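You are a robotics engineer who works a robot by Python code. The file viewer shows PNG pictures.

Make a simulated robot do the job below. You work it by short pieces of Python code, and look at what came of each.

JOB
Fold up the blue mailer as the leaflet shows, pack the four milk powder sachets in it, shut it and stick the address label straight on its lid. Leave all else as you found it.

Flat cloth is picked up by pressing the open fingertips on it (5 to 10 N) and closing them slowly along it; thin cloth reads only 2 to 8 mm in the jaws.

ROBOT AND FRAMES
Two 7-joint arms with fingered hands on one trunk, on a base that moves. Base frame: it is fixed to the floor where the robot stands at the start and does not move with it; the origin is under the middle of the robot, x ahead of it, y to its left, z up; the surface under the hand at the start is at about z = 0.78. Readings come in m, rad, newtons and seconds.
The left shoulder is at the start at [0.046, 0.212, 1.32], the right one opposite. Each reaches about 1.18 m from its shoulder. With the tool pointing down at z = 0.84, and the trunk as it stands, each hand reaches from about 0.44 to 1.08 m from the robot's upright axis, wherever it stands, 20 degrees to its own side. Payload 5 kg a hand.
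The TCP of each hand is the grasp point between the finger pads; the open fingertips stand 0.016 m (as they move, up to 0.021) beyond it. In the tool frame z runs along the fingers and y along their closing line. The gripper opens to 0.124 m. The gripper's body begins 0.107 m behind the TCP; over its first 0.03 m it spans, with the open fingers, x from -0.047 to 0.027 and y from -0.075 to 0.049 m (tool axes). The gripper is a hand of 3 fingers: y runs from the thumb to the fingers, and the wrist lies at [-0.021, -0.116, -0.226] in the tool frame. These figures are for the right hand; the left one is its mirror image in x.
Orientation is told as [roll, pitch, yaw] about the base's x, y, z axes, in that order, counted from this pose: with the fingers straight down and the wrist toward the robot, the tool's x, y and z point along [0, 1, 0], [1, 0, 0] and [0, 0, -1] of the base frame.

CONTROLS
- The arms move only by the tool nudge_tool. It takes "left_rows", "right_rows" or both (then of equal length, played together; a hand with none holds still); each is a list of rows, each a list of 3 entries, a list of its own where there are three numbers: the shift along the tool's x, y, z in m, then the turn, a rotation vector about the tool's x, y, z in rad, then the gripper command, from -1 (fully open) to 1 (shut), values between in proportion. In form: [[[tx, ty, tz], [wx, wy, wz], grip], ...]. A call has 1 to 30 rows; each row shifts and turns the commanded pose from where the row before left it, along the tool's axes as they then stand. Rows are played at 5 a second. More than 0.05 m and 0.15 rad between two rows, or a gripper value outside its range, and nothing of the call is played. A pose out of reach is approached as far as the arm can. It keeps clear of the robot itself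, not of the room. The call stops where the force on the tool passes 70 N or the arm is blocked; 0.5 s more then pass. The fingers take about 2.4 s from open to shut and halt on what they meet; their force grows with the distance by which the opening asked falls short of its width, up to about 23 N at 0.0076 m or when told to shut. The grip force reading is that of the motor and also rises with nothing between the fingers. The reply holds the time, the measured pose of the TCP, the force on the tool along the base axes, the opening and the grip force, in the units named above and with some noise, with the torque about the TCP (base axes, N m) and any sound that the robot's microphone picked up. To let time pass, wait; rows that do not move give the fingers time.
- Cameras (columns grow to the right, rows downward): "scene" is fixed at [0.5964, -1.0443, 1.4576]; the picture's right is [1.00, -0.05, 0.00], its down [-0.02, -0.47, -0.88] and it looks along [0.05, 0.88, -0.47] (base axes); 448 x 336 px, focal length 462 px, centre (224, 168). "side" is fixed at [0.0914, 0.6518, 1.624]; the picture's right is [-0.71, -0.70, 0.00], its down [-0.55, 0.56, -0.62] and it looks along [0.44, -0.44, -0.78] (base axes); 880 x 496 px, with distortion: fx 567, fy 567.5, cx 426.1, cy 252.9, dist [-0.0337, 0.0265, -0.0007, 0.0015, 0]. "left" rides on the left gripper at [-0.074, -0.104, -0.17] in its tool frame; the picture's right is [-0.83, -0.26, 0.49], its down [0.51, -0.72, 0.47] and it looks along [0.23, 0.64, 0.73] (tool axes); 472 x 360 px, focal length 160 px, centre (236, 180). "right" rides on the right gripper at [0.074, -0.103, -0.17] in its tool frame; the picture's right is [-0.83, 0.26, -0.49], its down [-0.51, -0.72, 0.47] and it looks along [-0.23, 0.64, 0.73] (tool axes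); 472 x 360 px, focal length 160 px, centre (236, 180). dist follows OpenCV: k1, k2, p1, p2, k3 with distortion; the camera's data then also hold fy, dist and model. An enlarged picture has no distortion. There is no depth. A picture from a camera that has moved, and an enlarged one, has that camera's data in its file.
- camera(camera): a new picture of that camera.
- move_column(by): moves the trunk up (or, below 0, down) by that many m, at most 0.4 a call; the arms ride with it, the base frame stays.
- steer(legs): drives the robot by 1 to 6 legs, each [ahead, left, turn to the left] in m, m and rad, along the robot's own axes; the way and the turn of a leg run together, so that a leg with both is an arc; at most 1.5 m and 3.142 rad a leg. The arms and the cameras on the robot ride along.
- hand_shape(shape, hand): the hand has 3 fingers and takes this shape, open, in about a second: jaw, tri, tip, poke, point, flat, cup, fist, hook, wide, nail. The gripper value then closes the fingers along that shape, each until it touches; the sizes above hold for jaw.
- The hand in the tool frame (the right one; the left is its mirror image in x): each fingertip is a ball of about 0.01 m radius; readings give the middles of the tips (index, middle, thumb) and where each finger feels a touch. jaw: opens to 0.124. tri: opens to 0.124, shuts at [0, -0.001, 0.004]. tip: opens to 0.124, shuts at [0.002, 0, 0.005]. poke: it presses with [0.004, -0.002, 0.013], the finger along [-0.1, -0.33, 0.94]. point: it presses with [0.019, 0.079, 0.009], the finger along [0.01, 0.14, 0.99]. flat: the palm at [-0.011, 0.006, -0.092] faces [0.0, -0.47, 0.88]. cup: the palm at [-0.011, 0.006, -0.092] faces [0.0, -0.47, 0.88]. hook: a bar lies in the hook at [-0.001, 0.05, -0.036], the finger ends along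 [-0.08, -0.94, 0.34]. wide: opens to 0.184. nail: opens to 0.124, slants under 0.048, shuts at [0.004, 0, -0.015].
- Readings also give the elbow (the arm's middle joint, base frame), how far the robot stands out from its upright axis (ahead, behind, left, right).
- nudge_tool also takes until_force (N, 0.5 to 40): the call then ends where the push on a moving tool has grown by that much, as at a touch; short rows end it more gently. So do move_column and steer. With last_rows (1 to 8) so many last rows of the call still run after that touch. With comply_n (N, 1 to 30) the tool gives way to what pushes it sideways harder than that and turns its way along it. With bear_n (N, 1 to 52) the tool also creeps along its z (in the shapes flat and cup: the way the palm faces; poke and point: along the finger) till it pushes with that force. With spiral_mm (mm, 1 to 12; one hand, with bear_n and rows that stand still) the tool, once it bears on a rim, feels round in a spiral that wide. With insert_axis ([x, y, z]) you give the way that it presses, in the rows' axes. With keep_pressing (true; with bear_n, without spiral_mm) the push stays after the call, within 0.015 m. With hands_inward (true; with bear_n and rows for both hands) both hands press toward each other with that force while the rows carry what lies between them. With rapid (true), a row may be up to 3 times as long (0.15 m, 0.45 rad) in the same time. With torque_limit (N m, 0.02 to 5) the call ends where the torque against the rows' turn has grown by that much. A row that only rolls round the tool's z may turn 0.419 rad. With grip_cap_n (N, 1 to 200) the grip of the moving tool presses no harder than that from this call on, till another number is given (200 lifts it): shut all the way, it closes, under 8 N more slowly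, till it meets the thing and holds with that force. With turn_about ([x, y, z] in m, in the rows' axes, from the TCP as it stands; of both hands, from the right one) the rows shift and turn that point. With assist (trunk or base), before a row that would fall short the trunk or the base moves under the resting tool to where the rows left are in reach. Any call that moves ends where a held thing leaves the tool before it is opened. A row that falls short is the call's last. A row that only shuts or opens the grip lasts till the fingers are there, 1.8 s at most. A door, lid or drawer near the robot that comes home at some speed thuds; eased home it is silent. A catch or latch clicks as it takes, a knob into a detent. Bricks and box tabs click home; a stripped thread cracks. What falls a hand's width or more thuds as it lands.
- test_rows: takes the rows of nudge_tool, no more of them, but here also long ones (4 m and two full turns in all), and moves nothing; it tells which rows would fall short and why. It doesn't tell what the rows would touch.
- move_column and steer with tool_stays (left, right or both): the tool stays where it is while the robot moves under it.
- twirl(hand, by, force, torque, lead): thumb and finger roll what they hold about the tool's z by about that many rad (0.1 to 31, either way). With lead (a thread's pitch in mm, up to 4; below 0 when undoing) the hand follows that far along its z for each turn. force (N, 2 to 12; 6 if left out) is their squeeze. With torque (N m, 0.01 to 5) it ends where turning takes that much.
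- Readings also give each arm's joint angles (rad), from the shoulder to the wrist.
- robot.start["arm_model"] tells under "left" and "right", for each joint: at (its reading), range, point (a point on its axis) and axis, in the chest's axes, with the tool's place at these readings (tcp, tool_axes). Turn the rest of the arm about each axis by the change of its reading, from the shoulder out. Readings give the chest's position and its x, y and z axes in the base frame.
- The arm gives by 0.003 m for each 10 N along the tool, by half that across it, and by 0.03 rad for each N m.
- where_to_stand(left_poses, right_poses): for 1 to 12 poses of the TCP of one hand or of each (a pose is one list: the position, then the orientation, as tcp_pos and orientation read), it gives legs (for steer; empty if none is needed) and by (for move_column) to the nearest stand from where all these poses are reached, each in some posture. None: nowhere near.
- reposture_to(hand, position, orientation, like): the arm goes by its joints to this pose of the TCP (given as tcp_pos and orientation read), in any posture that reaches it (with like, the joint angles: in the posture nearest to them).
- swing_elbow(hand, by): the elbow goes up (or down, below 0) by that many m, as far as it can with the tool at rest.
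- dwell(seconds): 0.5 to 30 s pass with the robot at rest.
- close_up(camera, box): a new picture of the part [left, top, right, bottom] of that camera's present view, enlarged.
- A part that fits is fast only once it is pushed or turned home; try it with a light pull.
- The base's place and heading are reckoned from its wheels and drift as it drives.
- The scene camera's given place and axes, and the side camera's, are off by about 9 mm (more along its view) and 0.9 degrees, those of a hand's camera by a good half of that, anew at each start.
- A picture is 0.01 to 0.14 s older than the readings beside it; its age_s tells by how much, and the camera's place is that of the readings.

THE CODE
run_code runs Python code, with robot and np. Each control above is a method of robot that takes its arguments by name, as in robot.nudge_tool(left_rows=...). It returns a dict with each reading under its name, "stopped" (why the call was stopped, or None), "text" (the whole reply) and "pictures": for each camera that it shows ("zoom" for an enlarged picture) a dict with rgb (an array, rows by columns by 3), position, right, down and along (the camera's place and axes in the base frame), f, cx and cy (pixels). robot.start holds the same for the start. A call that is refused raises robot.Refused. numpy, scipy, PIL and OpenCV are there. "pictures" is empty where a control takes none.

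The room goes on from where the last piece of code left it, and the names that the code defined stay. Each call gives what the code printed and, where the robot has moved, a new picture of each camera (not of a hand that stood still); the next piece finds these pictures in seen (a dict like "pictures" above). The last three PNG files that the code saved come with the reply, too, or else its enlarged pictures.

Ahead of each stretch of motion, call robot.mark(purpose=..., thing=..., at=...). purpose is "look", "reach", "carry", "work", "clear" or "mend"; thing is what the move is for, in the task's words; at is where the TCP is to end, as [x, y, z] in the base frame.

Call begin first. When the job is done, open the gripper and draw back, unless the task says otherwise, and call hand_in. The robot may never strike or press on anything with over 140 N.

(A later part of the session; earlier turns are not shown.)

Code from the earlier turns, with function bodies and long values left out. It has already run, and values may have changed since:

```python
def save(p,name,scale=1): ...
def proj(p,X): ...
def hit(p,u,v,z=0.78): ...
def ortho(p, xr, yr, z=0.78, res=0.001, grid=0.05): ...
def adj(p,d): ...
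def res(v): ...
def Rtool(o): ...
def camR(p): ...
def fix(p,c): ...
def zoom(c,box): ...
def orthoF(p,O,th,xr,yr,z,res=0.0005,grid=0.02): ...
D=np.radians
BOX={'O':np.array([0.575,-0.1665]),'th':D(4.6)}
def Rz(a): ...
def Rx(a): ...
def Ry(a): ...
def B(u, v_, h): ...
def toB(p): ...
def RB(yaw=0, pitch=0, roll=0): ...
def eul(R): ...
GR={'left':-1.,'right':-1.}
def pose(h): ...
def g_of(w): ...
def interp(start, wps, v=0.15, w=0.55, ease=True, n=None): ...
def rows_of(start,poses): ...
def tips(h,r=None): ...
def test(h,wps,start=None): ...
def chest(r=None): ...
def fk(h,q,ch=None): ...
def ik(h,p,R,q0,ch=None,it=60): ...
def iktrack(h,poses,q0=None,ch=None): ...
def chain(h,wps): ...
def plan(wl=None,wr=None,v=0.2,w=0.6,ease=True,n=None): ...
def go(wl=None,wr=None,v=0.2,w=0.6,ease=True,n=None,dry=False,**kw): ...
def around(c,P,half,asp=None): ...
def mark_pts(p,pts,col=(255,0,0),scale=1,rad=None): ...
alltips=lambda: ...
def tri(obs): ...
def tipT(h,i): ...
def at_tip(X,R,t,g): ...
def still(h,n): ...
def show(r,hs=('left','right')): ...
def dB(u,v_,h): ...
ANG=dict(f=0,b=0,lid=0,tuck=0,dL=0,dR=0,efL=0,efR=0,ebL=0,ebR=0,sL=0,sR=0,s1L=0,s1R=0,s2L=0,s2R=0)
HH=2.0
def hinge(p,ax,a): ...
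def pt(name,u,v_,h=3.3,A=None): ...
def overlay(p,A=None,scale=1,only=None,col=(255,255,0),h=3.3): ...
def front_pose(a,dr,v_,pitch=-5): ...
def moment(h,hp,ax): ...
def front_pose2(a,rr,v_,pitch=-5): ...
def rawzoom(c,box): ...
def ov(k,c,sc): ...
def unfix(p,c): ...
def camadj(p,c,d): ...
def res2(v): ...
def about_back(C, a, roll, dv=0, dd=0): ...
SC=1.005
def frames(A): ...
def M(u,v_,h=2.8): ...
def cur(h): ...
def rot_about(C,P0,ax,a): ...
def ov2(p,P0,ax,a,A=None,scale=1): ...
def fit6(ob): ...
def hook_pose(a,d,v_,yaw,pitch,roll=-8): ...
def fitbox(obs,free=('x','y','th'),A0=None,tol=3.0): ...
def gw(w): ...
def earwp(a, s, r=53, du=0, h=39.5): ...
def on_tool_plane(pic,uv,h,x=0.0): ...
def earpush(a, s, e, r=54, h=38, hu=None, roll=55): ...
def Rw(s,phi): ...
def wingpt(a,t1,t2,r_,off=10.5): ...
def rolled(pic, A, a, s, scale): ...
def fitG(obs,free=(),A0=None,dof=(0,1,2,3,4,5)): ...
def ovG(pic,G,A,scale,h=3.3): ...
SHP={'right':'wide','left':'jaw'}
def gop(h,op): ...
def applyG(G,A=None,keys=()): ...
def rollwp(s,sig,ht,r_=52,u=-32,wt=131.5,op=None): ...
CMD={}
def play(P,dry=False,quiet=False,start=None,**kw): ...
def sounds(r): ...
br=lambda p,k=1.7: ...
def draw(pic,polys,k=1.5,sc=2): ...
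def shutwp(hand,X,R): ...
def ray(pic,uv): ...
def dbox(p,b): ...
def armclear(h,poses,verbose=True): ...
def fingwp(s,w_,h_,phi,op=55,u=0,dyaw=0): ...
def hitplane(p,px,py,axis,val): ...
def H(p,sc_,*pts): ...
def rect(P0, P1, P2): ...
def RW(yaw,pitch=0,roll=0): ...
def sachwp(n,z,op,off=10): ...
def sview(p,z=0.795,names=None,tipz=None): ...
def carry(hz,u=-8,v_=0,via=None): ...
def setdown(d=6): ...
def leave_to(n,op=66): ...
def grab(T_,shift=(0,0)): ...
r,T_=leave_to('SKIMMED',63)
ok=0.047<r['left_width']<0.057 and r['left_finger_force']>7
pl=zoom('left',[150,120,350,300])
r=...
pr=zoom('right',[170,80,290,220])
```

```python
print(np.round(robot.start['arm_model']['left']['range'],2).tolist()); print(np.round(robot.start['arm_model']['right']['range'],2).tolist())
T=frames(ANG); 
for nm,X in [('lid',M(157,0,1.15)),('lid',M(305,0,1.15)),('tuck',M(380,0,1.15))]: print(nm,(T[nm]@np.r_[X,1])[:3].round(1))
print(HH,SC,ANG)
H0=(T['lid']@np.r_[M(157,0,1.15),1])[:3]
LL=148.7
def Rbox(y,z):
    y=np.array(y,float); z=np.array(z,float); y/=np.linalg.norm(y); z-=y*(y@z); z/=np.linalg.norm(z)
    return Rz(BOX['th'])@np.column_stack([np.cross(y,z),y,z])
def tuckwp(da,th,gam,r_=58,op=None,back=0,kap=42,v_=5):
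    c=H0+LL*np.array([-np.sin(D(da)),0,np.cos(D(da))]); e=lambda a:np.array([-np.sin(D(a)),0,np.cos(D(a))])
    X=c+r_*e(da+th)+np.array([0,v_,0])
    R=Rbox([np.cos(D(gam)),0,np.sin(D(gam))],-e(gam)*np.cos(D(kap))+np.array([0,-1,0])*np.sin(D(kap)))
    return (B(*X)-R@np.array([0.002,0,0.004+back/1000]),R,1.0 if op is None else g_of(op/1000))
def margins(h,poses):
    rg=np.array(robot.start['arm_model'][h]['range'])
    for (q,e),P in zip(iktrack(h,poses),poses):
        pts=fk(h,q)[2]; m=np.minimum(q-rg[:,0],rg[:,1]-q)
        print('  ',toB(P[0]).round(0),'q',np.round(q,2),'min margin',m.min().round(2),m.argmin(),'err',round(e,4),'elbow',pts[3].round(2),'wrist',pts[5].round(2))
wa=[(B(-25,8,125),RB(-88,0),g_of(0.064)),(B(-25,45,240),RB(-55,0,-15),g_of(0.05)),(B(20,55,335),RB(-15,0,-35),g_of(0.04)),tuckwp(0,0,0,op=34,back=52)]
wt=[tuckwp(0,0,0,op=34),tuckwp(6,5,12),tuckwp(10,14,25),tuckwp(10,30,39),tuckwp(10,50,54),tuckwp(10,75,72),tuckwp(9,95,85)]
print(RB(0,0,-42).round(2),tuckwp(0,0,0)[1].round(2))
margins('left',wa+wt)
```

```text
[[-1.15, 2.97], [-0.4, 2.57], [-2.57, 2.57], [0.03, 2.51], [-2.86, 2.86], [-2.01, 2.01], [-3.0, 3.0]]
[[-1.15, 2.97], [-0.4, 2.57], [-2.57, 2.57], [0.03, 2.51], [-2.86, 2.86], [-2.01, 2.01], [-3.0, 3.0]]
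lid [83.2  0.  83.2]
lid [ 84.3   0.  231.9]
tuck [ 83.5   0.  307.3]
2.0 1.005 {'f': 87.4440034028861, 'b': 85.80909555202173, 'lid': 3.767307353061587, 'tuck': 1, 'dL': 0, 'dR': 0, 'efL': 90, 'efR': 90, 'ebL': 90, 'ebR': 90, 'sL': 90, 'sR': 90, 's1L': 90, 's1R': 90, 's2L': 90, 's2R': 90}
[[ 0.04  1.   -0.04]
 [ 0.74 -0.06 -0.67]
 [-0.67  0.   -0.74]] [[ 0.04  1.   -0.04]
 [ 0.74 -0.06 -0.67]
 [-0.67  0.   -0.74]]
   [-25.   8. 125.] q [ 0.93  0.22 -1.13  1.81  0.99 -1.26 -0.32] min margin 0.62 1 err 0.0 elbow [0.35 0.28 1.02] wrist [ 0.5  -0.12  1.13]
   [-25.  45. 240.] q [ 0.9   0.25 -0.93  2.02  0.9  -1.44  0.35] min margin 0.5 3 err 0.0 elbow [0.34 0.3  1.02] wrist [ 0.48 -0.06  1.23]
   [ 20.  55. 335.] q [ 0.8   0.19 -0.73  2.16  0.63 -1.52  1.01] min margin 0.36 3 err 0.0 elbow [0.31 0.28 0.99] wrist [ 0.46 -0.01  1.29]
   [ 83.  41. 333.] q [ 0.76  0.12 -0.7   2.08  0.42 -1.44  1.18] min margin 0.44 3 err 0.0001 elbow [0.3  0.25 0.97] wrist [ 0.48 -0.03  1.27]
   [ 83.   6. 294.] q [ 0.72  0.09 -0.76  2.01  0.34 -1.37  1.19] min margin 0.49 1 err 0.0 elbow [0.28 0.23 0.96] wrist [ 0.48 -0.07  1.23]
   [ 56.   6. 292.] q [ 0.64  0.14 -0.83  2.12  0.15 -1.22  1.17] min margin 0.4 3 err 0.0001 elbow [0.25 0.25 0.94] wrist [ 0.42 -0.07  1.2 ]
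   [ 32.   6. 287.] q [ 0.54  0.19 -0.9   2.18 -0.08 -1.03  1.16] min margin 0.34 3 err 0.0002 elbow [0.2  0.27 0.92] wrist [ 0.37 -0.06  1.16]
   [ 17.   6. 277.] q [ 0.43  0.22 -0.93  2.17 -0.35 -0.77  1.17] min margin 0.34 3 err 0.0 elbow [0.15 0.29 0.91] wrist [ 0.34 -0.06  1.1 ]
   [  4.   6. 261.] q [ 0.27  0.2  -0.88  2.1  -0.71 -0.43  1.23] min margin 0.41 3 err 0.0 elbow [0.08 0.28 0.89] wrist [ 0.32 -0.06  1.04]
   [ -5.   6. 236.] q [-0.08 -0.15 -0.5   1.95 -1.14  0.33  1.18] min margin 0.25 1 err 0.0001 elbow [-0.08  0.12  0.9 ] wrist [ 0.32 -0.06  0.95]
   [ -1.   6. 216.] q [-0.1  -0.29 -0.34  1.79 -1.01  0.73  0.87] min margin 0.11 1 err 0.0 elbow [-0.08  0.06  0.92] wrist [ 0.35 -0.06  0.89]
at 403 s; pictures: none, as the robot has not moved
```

```python
def tk(da,th,gam,**k): return tuckwp(da,th,gam,**{'r_':54,'kap':68,'v_':80,**k})
wa=[(B(-25,8,125),RB(-88,0),g_of(0.064)),(B(-20,95,200),RB(-55,0,-20),g_of(0.05)),(B(35,150,295),RB(-15,0,-55),g_of(0.04)),tk(0,0,0,op=34,back=55)]
wt=[tk(0,0,0,op=34),tk(6,5,11),tk(10,14,24),tk(10,30,39),tk(10,50,56),tk(10,75,77),tk(9,92,90)]
margins('left',wa+wt)
def flapwp(sd,al,th,yaw,op=14,rho=35,s_=108,d=49,gap=10.6,dv=0,du=0):
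    l=np.array([-np.cos(D(al)),0,np.sin(D(al))]); m=np.array([-np.sin(D(al)),0,-np.cos(D(al))]); vv=np.array([0,sd,0.])
    n=np.sin(D(th))*vv-np.cos(D(th))*m
    X=H0+s_*l+109.5*vv+d*(np.cos(D(th))*vv+np.sin(D(th))*m)+gap*n+dv*vv+np.array([du,0,0])
    R=RB(sd*yaw,0,-sd*rho); t=np.array([-8.8*sd,op/2+9.2,4.3])/1000
    return (B(*X)-R@t,R,g_of(op/1000))
for sd,h in((1,'left'),(-1,'right')):
    w=[flapwp(sd,90,0,-60,dv=4,du=8),flapwp(sd,78,5,-56),flapwp(sd,82,30,-25),flapwp(sd,84,55,0),flapwp(sd,84,96,0,op=22),flapwp(sd,60,96,0,op=22),flapwp(sd,35,96,0,op=22)]
    print(h); margins(h,w)
    for P in w: print('      thumb',toB(P[0]+P[1]@np.array([0,-(11.4+(1-P[2])*31),3])/1000).round(0),'mid',toB(P[0]+P[1]@np.array([16*sd,(9.8+(1-P[2])*31),5.2])/1000).round(0),'idx',toB(P[0]+P[1]@np.array([-8.8*sd,(9.2+(1-P[2])*31),4.3])/1000).round(0))
```

```text
[-25.   8. 125.] q [ 0.93  0.22 -1.13  1.81  0.99 -1.26 -0.32] min margin 0.62 1 err 0.0 elbow [0.35 0.28 1.02] wrist [ 0.5  -0.12  1.13]
   [-20.  95. 200.] q [ 0.83  0.37 -0.88  2.    1.02 -1.35  0.25] min margin 0.52 3 err 0.0 elbow [0.31 0.36 1.01] wrist [0.51 0.   1.18]
   [ 35. 150. 295.] q [ 0.57  0.41 -0.51  2.12  1.   -1.13  0.86] min margin 0.4 3 err 0.0 elbow [0.21 0.38 0.96] wrist [0.49 0.13 1.19]
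   [ 83. 134. 310.] q [ 0.47  0.28 -0.45  2.1   0.79 -0.96  1.04] min margin 0.42 3 err 0.0 elbow [0.18 0.33 0.92] wrist [0.49 0.11 1.15]
   [ 83.  83. 289.] q [ 0.46  0.2  -0.51  2.05  0.69 -0.93  1.05] min margin 0.47 3 err 0.0 elbow [0.17 0.29 0.92] wrist [0.48 0.06 1.13]
   [ 57.  83. 287.] q [ 0.38  0.23 -0.54  2.1   0.66 -0.76  0.92] min margin 0.41 3 err 0.0001 elbow [0.14 0.3  0.91] wrist [0.45 0.06 1.11]
   [ 34.  83. 282.] q [ 0.32  0.3  -0.59  2.12  0.66 -0.51  0.74] min margin 0.4 3 err 0.0002 elbow [0.11 0.33 0.91] wrist [0.42 0.06 1.07]
   [ 21.  83. 274.] q [ 0.34  0.4  -0.71  2.07  0.7  -0.18  0.56] min margin 0.44 3 err 0.0 elbow [0.11 0.38 0.92] wrist [0.41 0.06 1.03]
   [  8.  83. 258.] q [ 0.45  0.52 -0.92  1.98  0.66  0.21  0.44] min margin 0.53 3 err 0.0 elbow [0.15 0.42 0.95] wrist [0.41 0.06 0.98]
   [  0.  83. 235.] q [ 0.56  0.54 -1.08  1.82  0.46  0.6   0.37] min margin 0.7 3 err 0.0 elbow [0.19 0.43 0.97] wrist [0.43 0.06 0.92]
   [  4.  83. 220.] q [ 0.61  0.51 -1.13  1.69  0.34  0.81  0.32] min margin 0.83 3 err 0.0001 elbow [0.21 0.42 0.97] wrist [0.46 0.06 0.88]
left
   [102. 181. 190.] q [ 0.96  0.39 -0.8   1.52  1.51 -1.36 -0.15] min margin 0.65 5 err 0.0 elbow [0.35 0.37 1.05] wrist [0.69 0.1  1.14]
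   [ 66. 178. 189.] q [ 0.89  0.44 -0.79  1.67  1.46 -1.3  -0.03] min margin 0.71 5 err 0.0 elbow [0.32 0.39 1.04] wrist [0.64 0.1  1.14]
   [ 42. 173. 186.] q [ 0.71  0.54 -0.77  2.    0.97 -1.09  0.65] min margin 0.51 3 err 0.0 elbow [0.25 0.44 1.01] wrist [0.52 0.11 1.14]
   [ 22. 156. 186.] q [ 0.55  0.46 -0.76  2.19  0.4  -1.23  1.16] min margin 0.32 3 err 0.0 elbow [0.2  0.4  0.96] wrist [0.42 0.06 1.14]
   [  2. 125. 184.] q [ 0.53  0.41 -0.81  2.21  0.32 -1.27  1.19] min margin 0.3 3 err 0.0 elbow [0.19 0.38 0.95] wrist [0.4  0.03 1.14]
   [-34. 125. 150.] q [ 0.44  0.43 -0.84  2.24  0.24 -1.21  1.21] min margin 0.27 3 err 0.0 elbow [0.15 0.39 0.94] wrist [0.36 0.04 1.1 ]
   [-54. 125. 103.] q [ 0.37  0.46 -0.86  2.2   0.17 -1.11  1.21] min margin 0.31 3 err 0.0 elbow [0.12 0.4  0.93] wrist [0.34 0.04 1.06]
      thumb [ 91. 196. 187.] mid [119. 172. 176.] idx [102. 163. 191.]
      thumb [ 54. 192. 186.] mid [ 84. 170. 175.] idx [ 67. 159. 190.]
      thumb [ 25. 179. 184.] mid [ 62. 175. 173.] idx [ 53. 157. 188.]
      thumb [  3. 154. 183.] mid [ 39. 166. 172.] idx [ 38. 146. 187.]
      thumb [-20. 123. 181.] mid [ 23. 135. 170.] idx [ 22. 115. 185.]
      thumb [-57. 123. 148.] mid [-13. 135. 137.] idx [-14. 115. 152.]
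      thumb [-76. 123. 100.] mid [-33. 135.  89.] idx [-34. 115. 104.]
right
   [ 102. -181.  190.] q [ 0.79  0.96 -0.49  1.3   1.9  -1.62 -0.7 ] min margin 0.39 5 err 0.0 elbow [ 0.21 -0.59  1.14] wrist [ 0.65 -0.61  1.14]
   [  66. -178.  189.] q [ 0.64  1.05 -0.43  1.45  1.95 -1.5  -0.63] min margin 0.5 5 err 0.0001 elbow [ 0.16 -0.62  1.15] wrist [ 0.6  -0.61  1.14]
   [  42. -173.  186.] q [ 0.16  1.3  -0.21  1.77  2.03 -0.87 -0.27] min margin 0.75 3 err 0.0 elbow [ 0.05 -0.67  1.23] wrist [ 0.48 -0.6   1.14]
   [  22. -156.  186.] q [-0.15  1.74 -0.32  2.04  2.11 -0.06  0.11] min margin 0.47 3 err 0.0001 elbow [ 0.07 -0.69  1.42] wrist [ 0.39 -0.54  1.14]
   [   2. -125.  184.] q [-0.32  1.86 -0.26  2.13  2.11  0.1   0.17] min margin 0.39 3 err 0.0 elbow [ 0.11 -0.67  1.46] wrist [ 0.37 -0.51  1.14]
   [ -34. -125.  150.] q [-0.32  1.82 -0.34  2.15  2.06  0.17  0.13] min margin 0.37 3 err 0.0 elbow [ 0.1  -0.68  1.44] wrist [ 0.33 -0.51  1.1 ]
   [ -54. -125.  103.] q [-0.5   1.73 -0.21  2.11  2.07  0.18  0.04] min margin 0.4 3 err 0.0 elbow [ 0.09 -0.69  1.39] wrist [ 0.31 -0.51  1.06]
      thumb [  91. -196.  187.] mid [ 119. -172.  176.] idx [ 102. -162.  191.]
      thumb [  54. -192.  186.] mid [  84. -170.  175.] idx [  67. -159.  190.]
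      thumb [  25. -179.  184.] mid [  62. -175.  173.] idx [  53. -157.  188.]
      thumb [   3. -154.  183.] mid [  39. -166.  172.] idx [  38. -146.  187.]
      thumb [ -20. -123.  181.] mid [  23. -135.  170.] idx [  22. -115.  185.]
      thumb [ -57. -123.  148.] mid [ -13. -135.  137.] idx [ -14. -115.  152.]
      thumb [ -76. -123.  100.] mid [ -33. -135.   89.] idx [ -34. -115.  104.]
at 403 s; pictures: none, as the robot has not moved
```

```python
C=cur('left'); p,R=pose('left'); g=g_of(0.066)
P=[(p+np.array([0,0,0.0005]),R,g_of(0.060)),(p+np.array([0,0,0.002]),R,g),(p+np.array([0,0,0.008]),R,g)]
wa=[(B(-25,8,122),RB(-88,0),g_of(0.064)),(B(-25,100,205),RB(-55,0,-20),g_of(0.05)),(B(22,165,292),RB(-18,0,-52),g_of(0.04)),tk(0,0,0,op=34,back=55)]
robot.mark(purpose='reach',thing='tuck flap of the lid',at=wa[-1][0].tolist())
P=P+interp(P[-1],wa,v=0.17,w=0.55); print(len(P))
r=play({'left':P},start={'left':C}); sounds(r)
p1=zoom('scene',[90,120,323,335]); p2=zoom('side',[440,0,700,260])
save(p1,'a.png',2); save(p2,'b.png',1.3)
pl=zoom('left',[140,80,360,280]); save(br(pl,1.3),'c.png',2)
```

```text
25
t 409.2 stopped: None
  left box [ 84.1 134.6 309.3] ori [-67.8  -0.2  -3.6] F(box) [-0.5 -0.7  0.1] w 0.0321 gf 0.0 idx [106.6 127.3 315.4] thumb [ 63.7 132.4 309.7]
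at 409 s; pictures: scene, left, side, a.png, b.png, c.png
```

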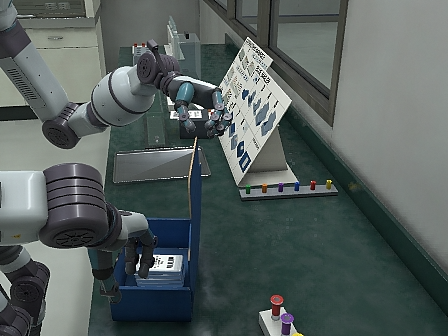

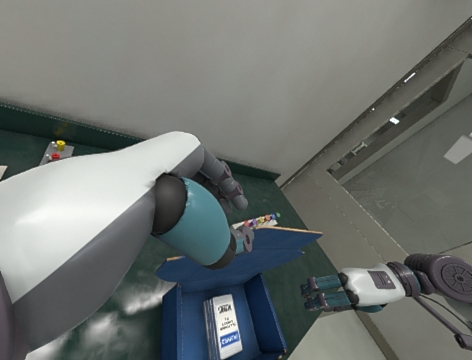

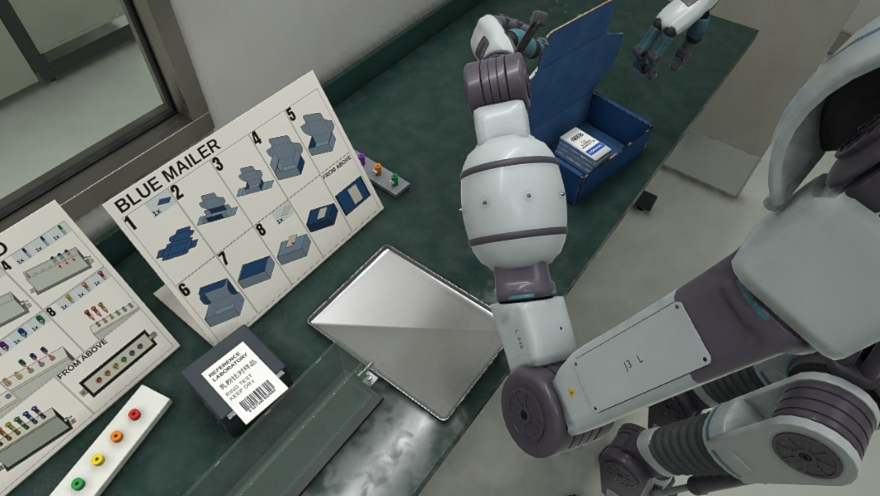

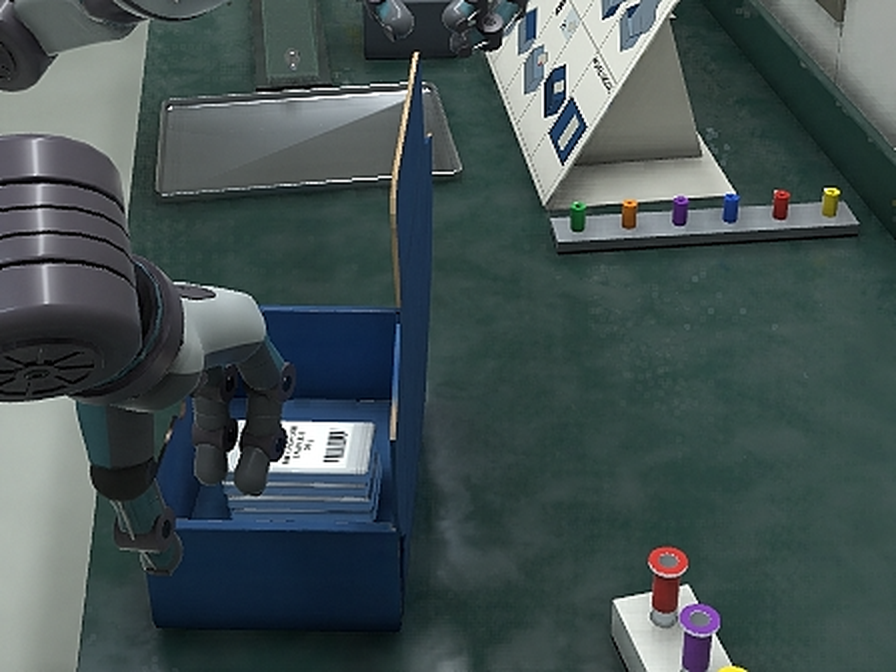

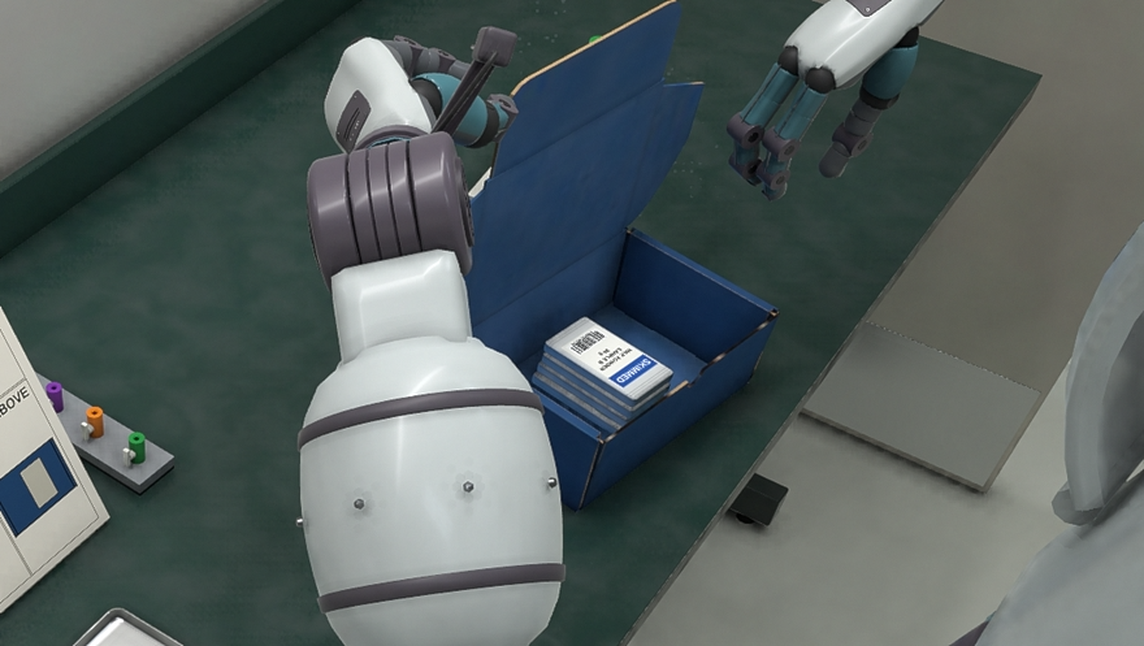

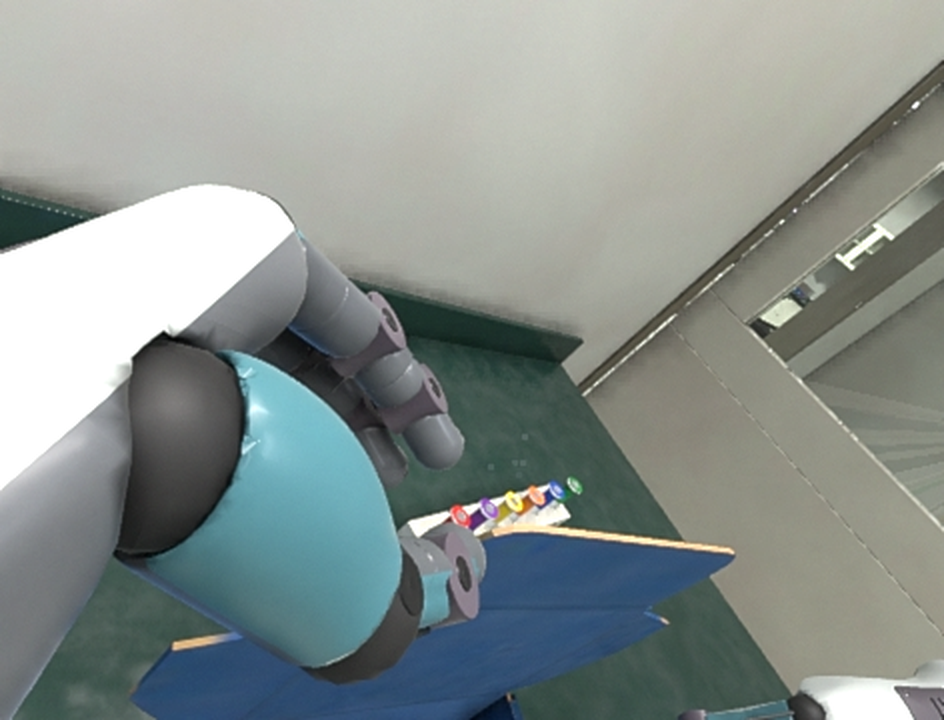

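```python
robot.mark(purpose='reach',thing='right dust flap of the lid',at=flapwp(-1,90,0,-60,dv=35,du=12)[0].tolist())
r=robot.hand_shape(shape='jaw',hand='right'); SHP['right']='jaw'; GR['right']=-1.0; CMD['right']=None; show(r)
print(r['left_fingertips'])
pc=around('scene',B(84,110,305),30); 
save(draw(pc,[([(83.5,-87,307.3),(83.5,87,307.3),(83.5,105,289),(84.3,105,232)],(255,255,0))],1.3,2),'a.png')
```

```text
t 410.1 stopped: None
  left box [ 84.3 134.7 308.9] ori [-67.8  -0.2  -3.6] F(box) [-0.7 -0.   0.7] w 0.0314 gf 0.0 idx [109.9 126.8 314.9] thumb [ 57.7 130.9 307.2]
  right box [ -23.2 -190.6  162.9] ori [-0.1 -1.7 67.6] F(box) [-0.2 -0.2  0.1] w 0.116 gf 0.2 idx [  -9.4 -121.6  160.6] thumb [ -46.8 -257.6  159.2]
[[-0.0084, 0.0257, 0.005], [0.016, 0.0272, 0.0048], [0.0, -0.0266, 0.0042]]
at 412 s; pictures: scene, right, side, a.png
```

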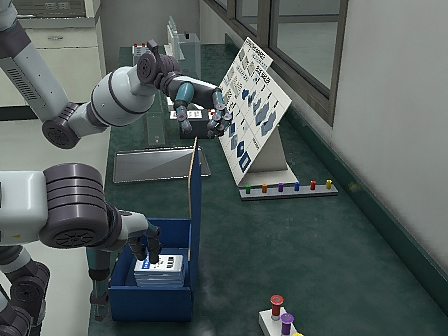

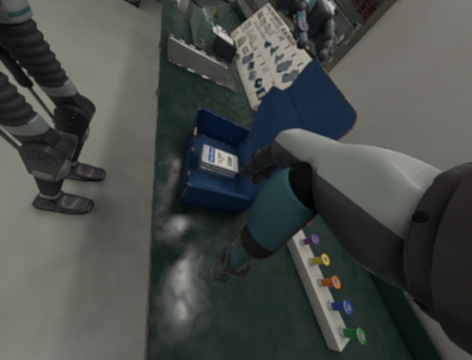

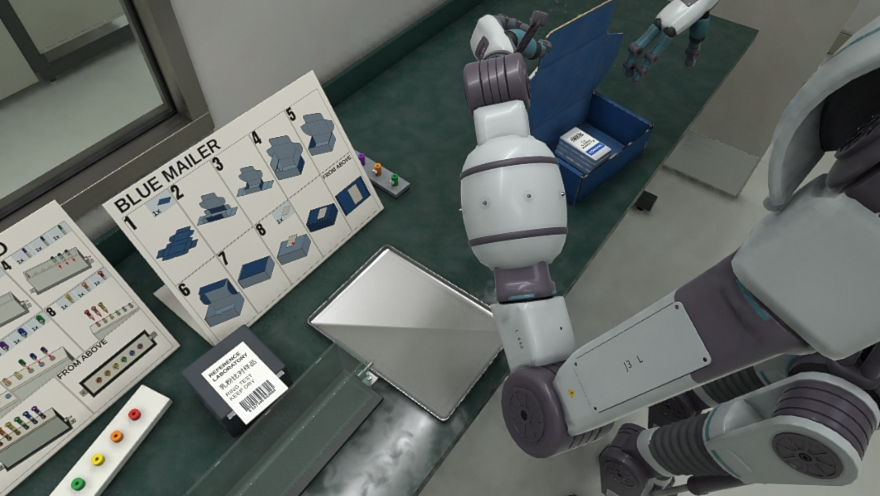

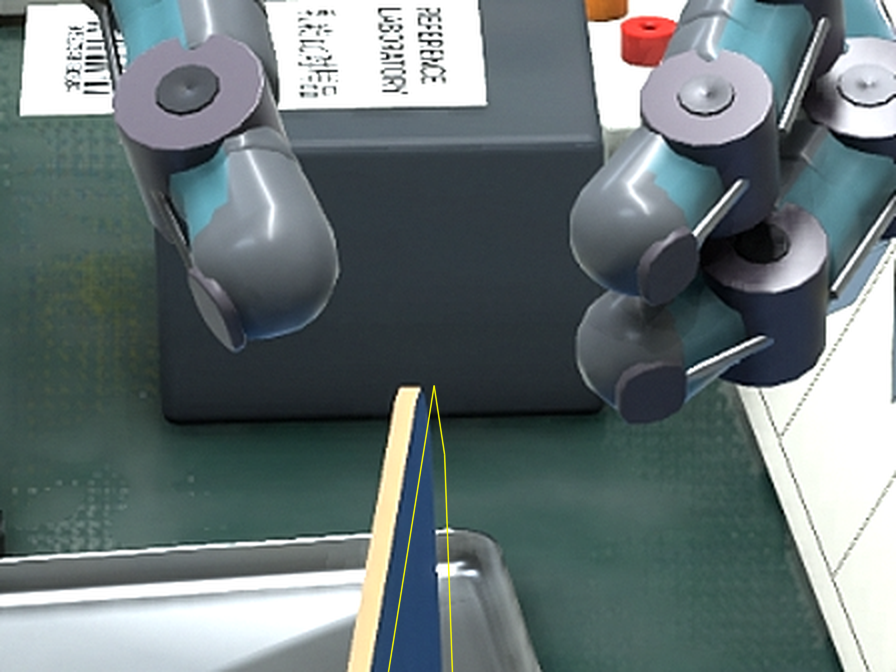

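```python
CL=cur('left'); X=tk(0.7,0,0.7,op=30,r_=52); Xs=(X[0],X[1],1.0)
PL=interp(CL,[X],n=7)+[(X[0],X[1],g_of(0.018)),(X[0],X[1],g_of(0.006)),Xs,Xs,Xs]
WR=flapwp(-1,90,0,-60,dv=45,du=14)
wr=[(B(10,-262,185),RB(66,0,15),g_of(0.07)),(B(80,-262,192),RB(61,0,30),g_of(0.03)),WR]
PR=interp(cur('right'),wr,n=12)
robot.mark(purpose='reach',thing='tuck flap of the lid',at=X[0].tolist())
r=play({'left':PL,'right':PR},start={'left':CL},grip_cap_n=8); sounds(r)
pc=zoom('scene',[120,90,280,210]); save(pc,'a.png',2)
```

```text
t 416.2 stopped: None
  left box [ 80.8  82.6 288.2] ori [-68.   -0.2  -3.2] F(box) [ 0.  -0.5  0.4] w 0.0006 gf 8.0 idx [ 86.9  74.5 295.1] thumb [ 68.3  80.2 286.6]
    touch [[79.9, 74.8, 295.0], [81.0, 84.2, 271.9], [76.8, 79.8, 287.3]]
  right box [ 108.9 -224.1  191.5] ori [35.   0.1 56.6] F(box) [-0.2 -0.1  0.2] w 0.0135 gf 0.2 idx [ 107.8 -205.1  191.9] thumb [  97.9 -238.2  188.2]
at 416 s; pictures: scene, right, left, side, a.png
```

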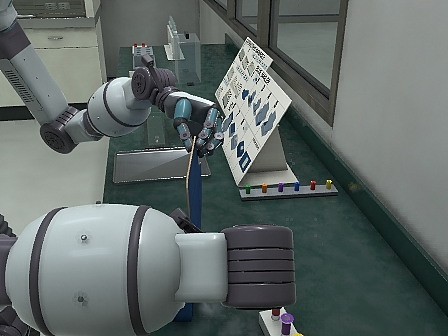

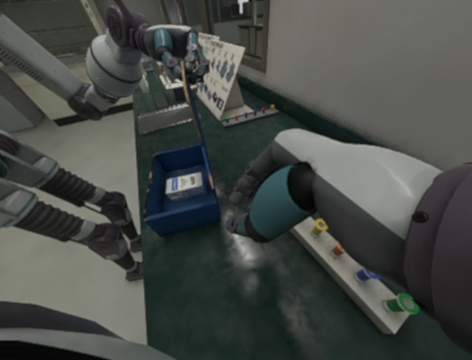

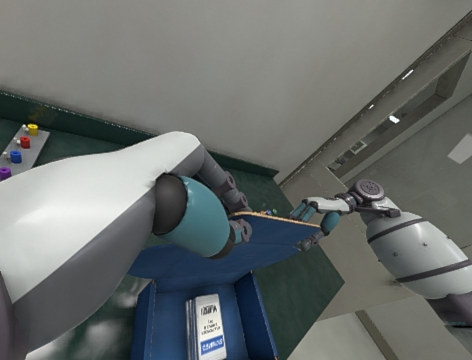

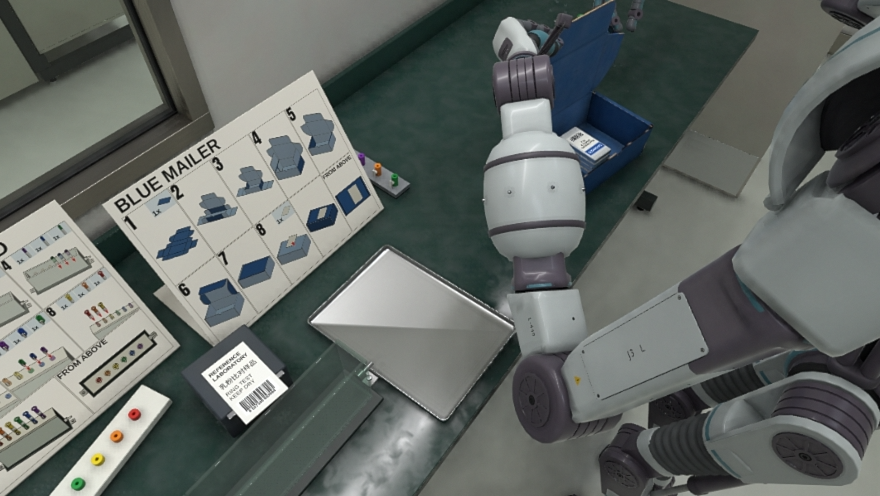

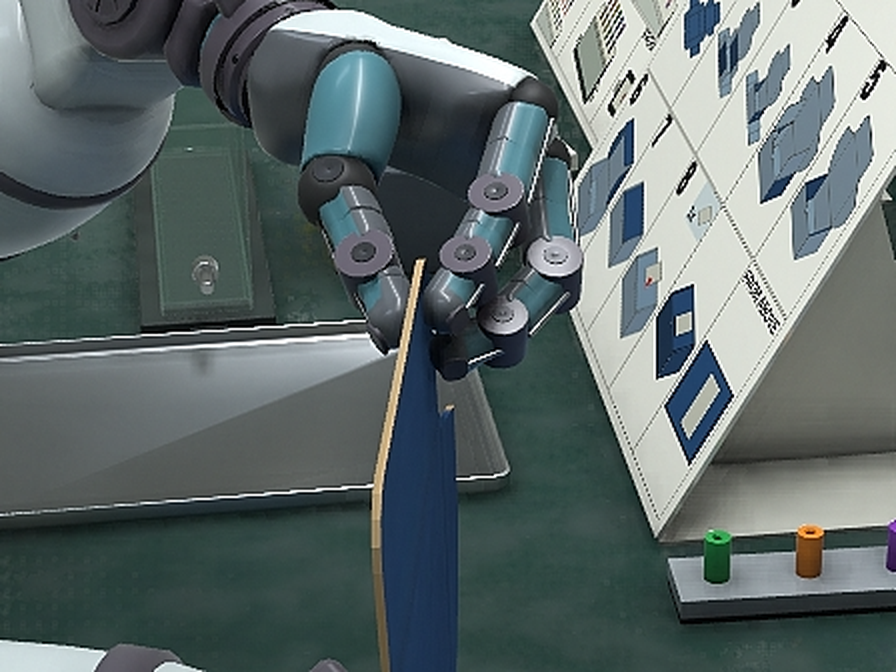

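```python
def tk2(da,th,gam,**k):
    p,R,g=tk(da,th,gam,r_=52,**k); return (p+R@np.array([0,0.002,0]),R,g)
wt=[tk2(6,5,11),tk2(10,14,24),tk2(10,30,39),tk2(10,50,58)]
robot.mark(purpose='work',thing='tuck flap of the lid',at=wt[-1][0].tolist())
r=play({'left':interp(CMD['left'],wt,v=0.08,w=0.5)},start={'left':CMD['left']}); sounds(r); print(r['left_wrist_torque'])
pc=zoom('scene',[90,100,260,228]); save(pc,'a.png',2)
pr=zoom('right',[120,20,300,260]); save(br(pr,1.4),'b.png',2)
```

```text
t 419.1 stopped: None
  left box [  8.1  84.9 264.5] ori [-68.7 -57.8  -2.5] F(box) [-4.   2.  10.5] w 0.0001 gf 7.3 idx [ 10.4  75.3 276.5] thumb [  1.2  81.  258.8]
    touch [[4.7, 75.0, 272.6], None, [7.9, 81.1, 262.9]]
[-0.08, 0.1, 0.01]
at 419 s; pictures: scene, left, side, a.png, b.png
```

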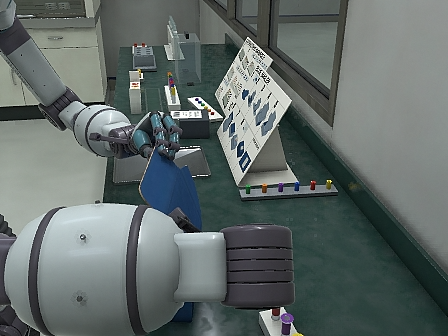

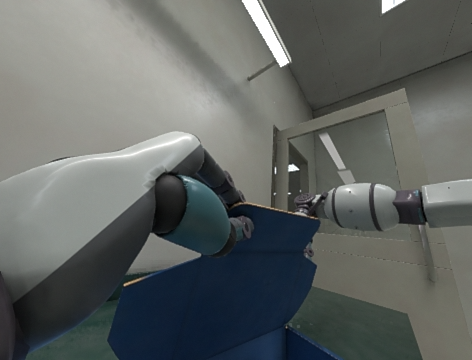

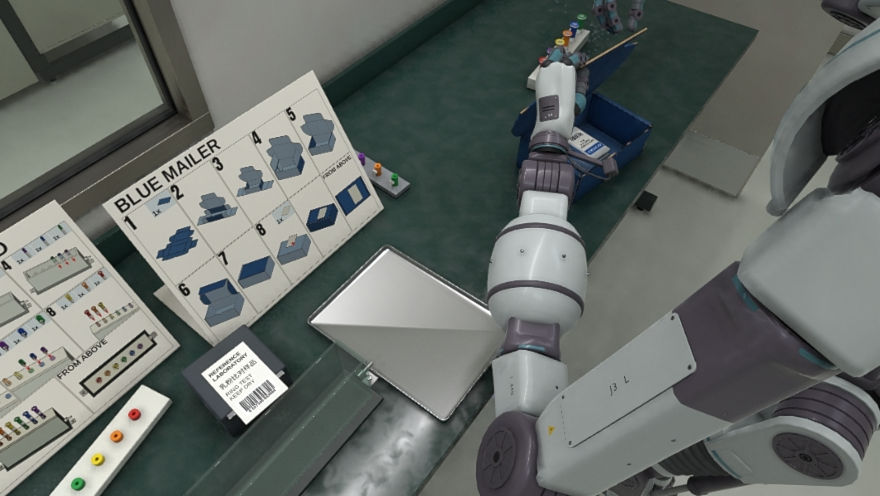

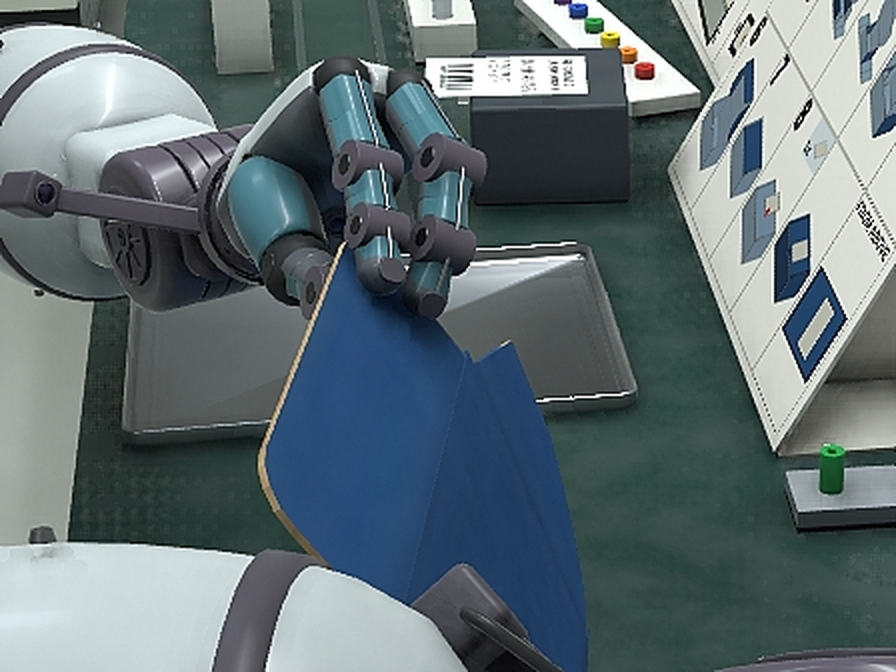

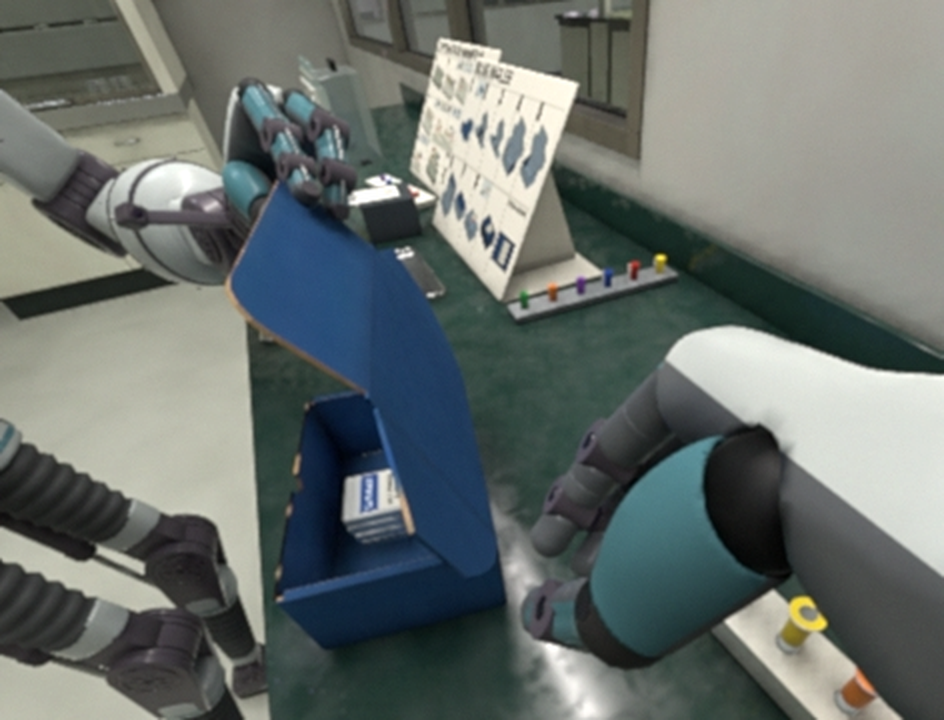

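```python
obs=[(pc,2,'lid',M(305,107,0),(468,353)),(pc,2,'dL',M(274,181),(511,342)),(pc,2,'tuck',M(380,-87),(261,455)),
(pr,2,'lid',M(305,-107,0),(369,393)),(pr,2,'dR',M(274,-181),(410,533)),(pr,2,'tuck',M(380,-87),(229,283)),(pr,2,'tuck',M(380,87),(277,183)),(pr,2,'f',M(-156,-117),(277,600)),(pr,2,'floor',M(-77,-121,0),(324,648)),(pr,2,'floor',M(77,-121,0),(504,603)),(pr,2,'f',M(-156,117),(306,406))]
G,A=fitG(obs,free=('lid','tuck','b'),dof=(0,1,5))
save(ovG(pc,G,A,2),'a.png'); save(ovG(pr,G,A,2),'b.png')
```

```text
pose [ 2.2  1.7  0.   0.   0.  -0.5] {'lid': 25.9, 'tuck': 15.4, 'b': 84.0} rms 1.68 max 5.1 10
at 419 s; pictures: a.png, b.png
```

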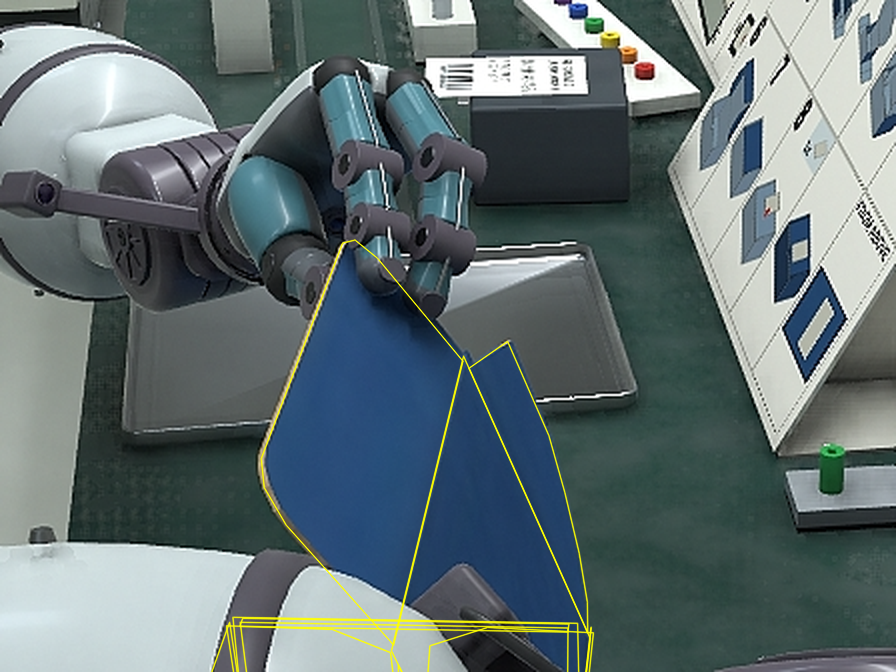

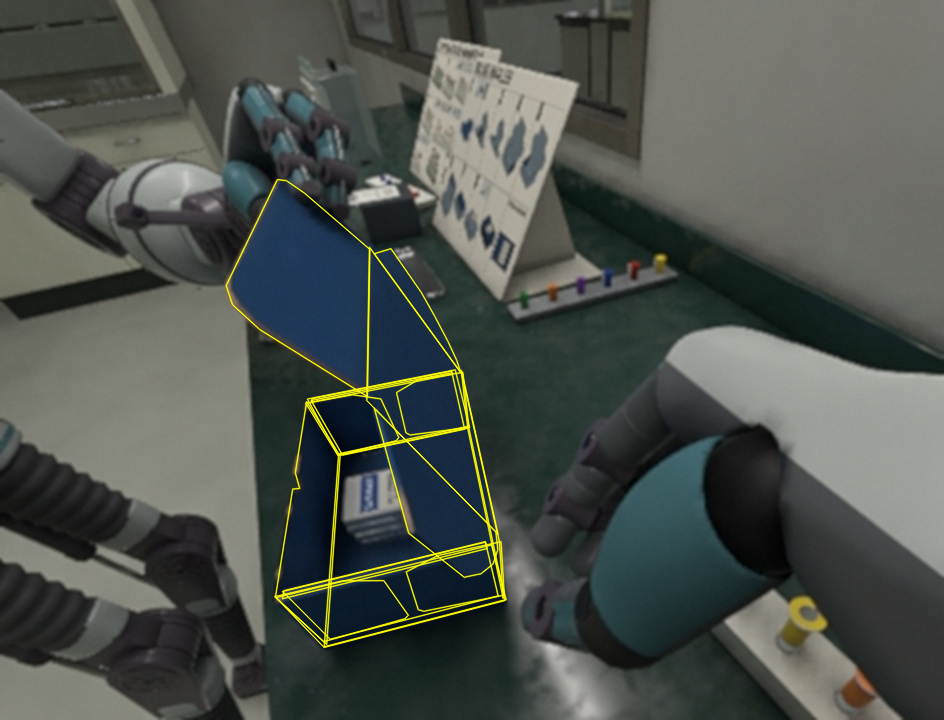

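```python
def tk3(da,th,gam,r_=47,**k):
    p,R,g=tk(da,th,gam,r_=r_,**k); return (p+R@np.array([0,0.002,0])+dB(2,1,0),R,g)
wt=[tk3(14,48,70),tk3(12,68,86),tk3(11,86,98)]
for x in wt: print(toB(x[0]).round(1))
print(toB(CMD['left'][0]).round(1)); margins('left',wt)
robot.mark(purpose='work',thing='tuck flap of the lid',at=wt[-1][0].tolist())
C=CMD['left']
r=play({'left':[C]+interp(C,wt,v=0.05,w=0.4)},start={'left':C},grip_cap_n=20); sounds(r); print(r['left_wrist_torque'])
pc=zoom('scene',[90,100,260,228]); save(pc,'a.png',2)
pr=zoom('right',[120,20,300,260]); save(br(pr,1.4),'b.png',2)
```

```text
[  5.2  84.  252.6]
[  4.8  84.  239. ]
[  6.6  84.  224.9]
[ 10.5  83.  259.1]
   [  5.  84. 253.] q [ 0.49  0.52 -0.98  1.89  0.43  0.44  0.49] min margin 0.63 3 err 0.0001 elbow [0.17 0.42 0.96] wrist [0.42 0.06 0.95]
   [  5.  84. 239.] q [ 0.55  0.5  -1.04  1.75  0.29  0.7   0.42] min margin 0.76 3 err 0.0002 elbow [0.19 0.42 0.96] wrist [0.45 0.06 0.91]
   [  7.  84. 225.] q [ 0.59  0.47 -1.06  1.64  0.18  0.89  0.35] min margin 0.87 1 err 0.0 elbow [0.21 0.4  0.96] wrist [0.47 0.06 0.88]
t 422.6 stopped: None
  left box [  6.   83.4 225.3] ori [114.9 -82.6 174. ] F(box) [-1.1 -0.1  1. ] w 0.0001 gf 20.2 idx [  4.2  76.6 233.5] thumb [  8.4  80.2 215. ]
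    touch [[1.4, 76.3, 228.9], [17.9, 88.1, 222.3], [11.5, 80.0, 221.6]]
[-0.03, 0.23, -0.05]
at 423 s; pictures: scene, left, side, a.png, b.png
```

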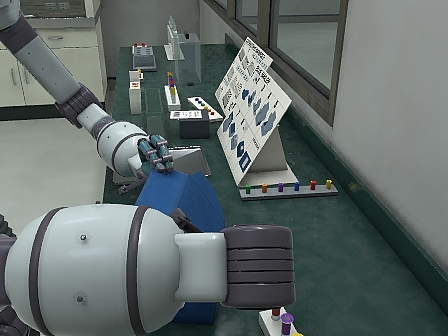

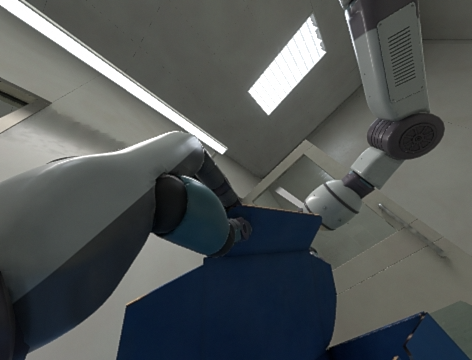

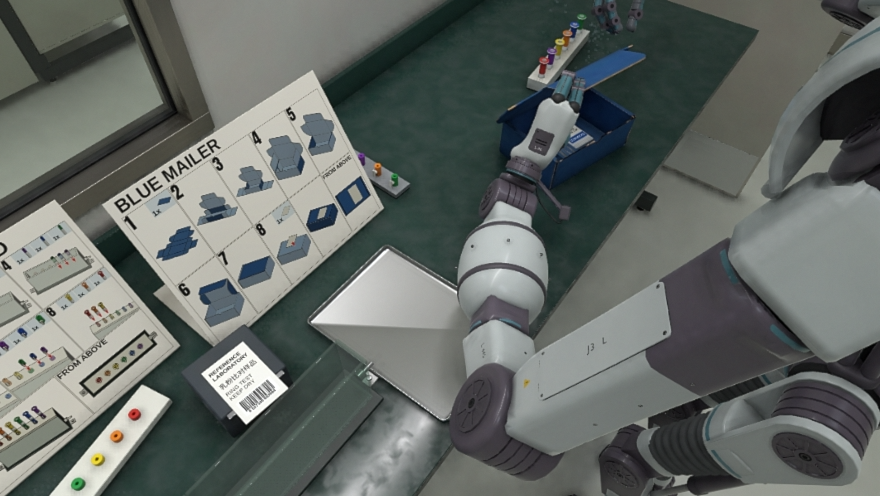

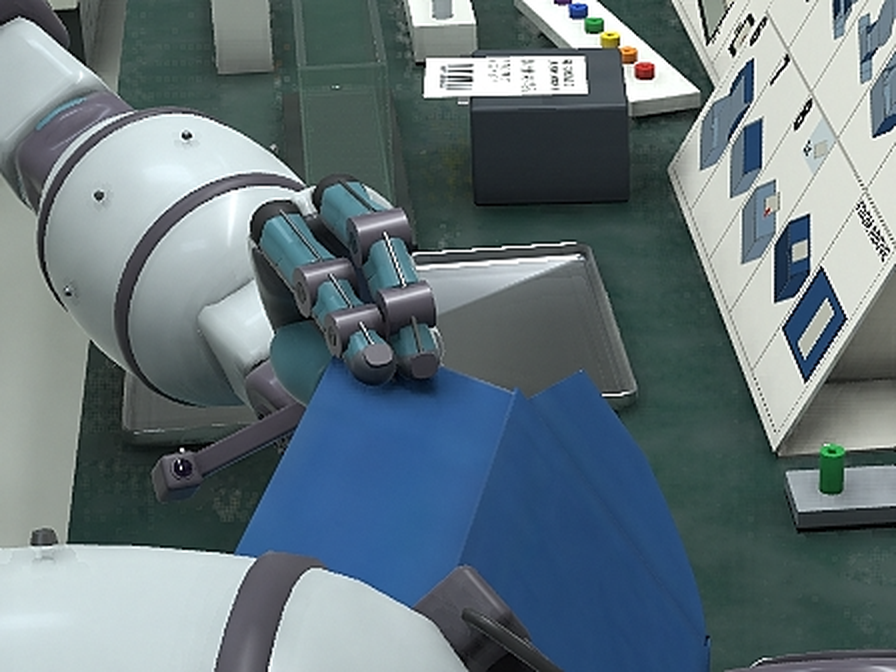

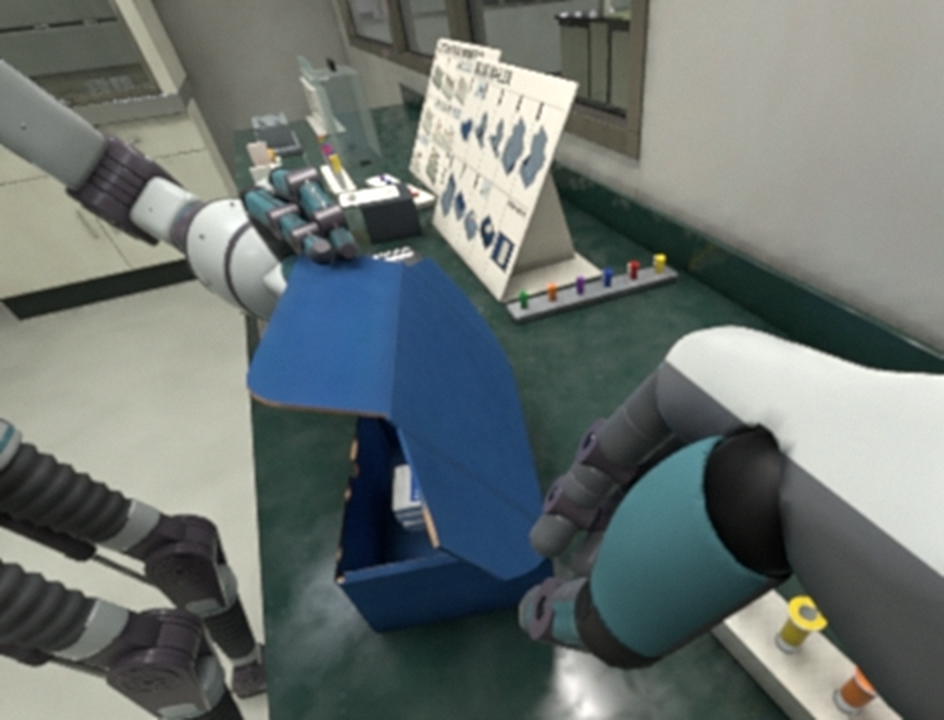

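```python
p2=zoom('side',[440,0,700,260])
obs=[(pc,2,'lid',M(305,107,0),(516,391)),(pc,2,'dL',M(274,181),(581,371)),
(pr,2,'lid',M(305,-107,0),(388,417)),(pr,2,'dR',M(274,-181),(436,547)),(pr,2,'tuck',M(380,-87),(247,383)),(pr,2,'f',M(-156,-117),(336,580)),(pr,2,'floor',M(-77,-121,0),(377,631)),(pr,2,'lid',M(305,107,0),(403,263))]
G,A=fitG(obs,free=('lid','tuck'),dof=(0,1,5))
save(ovG(p2,G,A,1.3),'a.png'); save(ovG(pr,G,A,2),'b.png')
```

```text
pose [52.9  0.2  0.   0.   0.  -4.1] {'lid': 39.1, 'tuck': 35.1} rms 1.15 max 2.9 2
at 423 s; pictures: a.png, b.png
```

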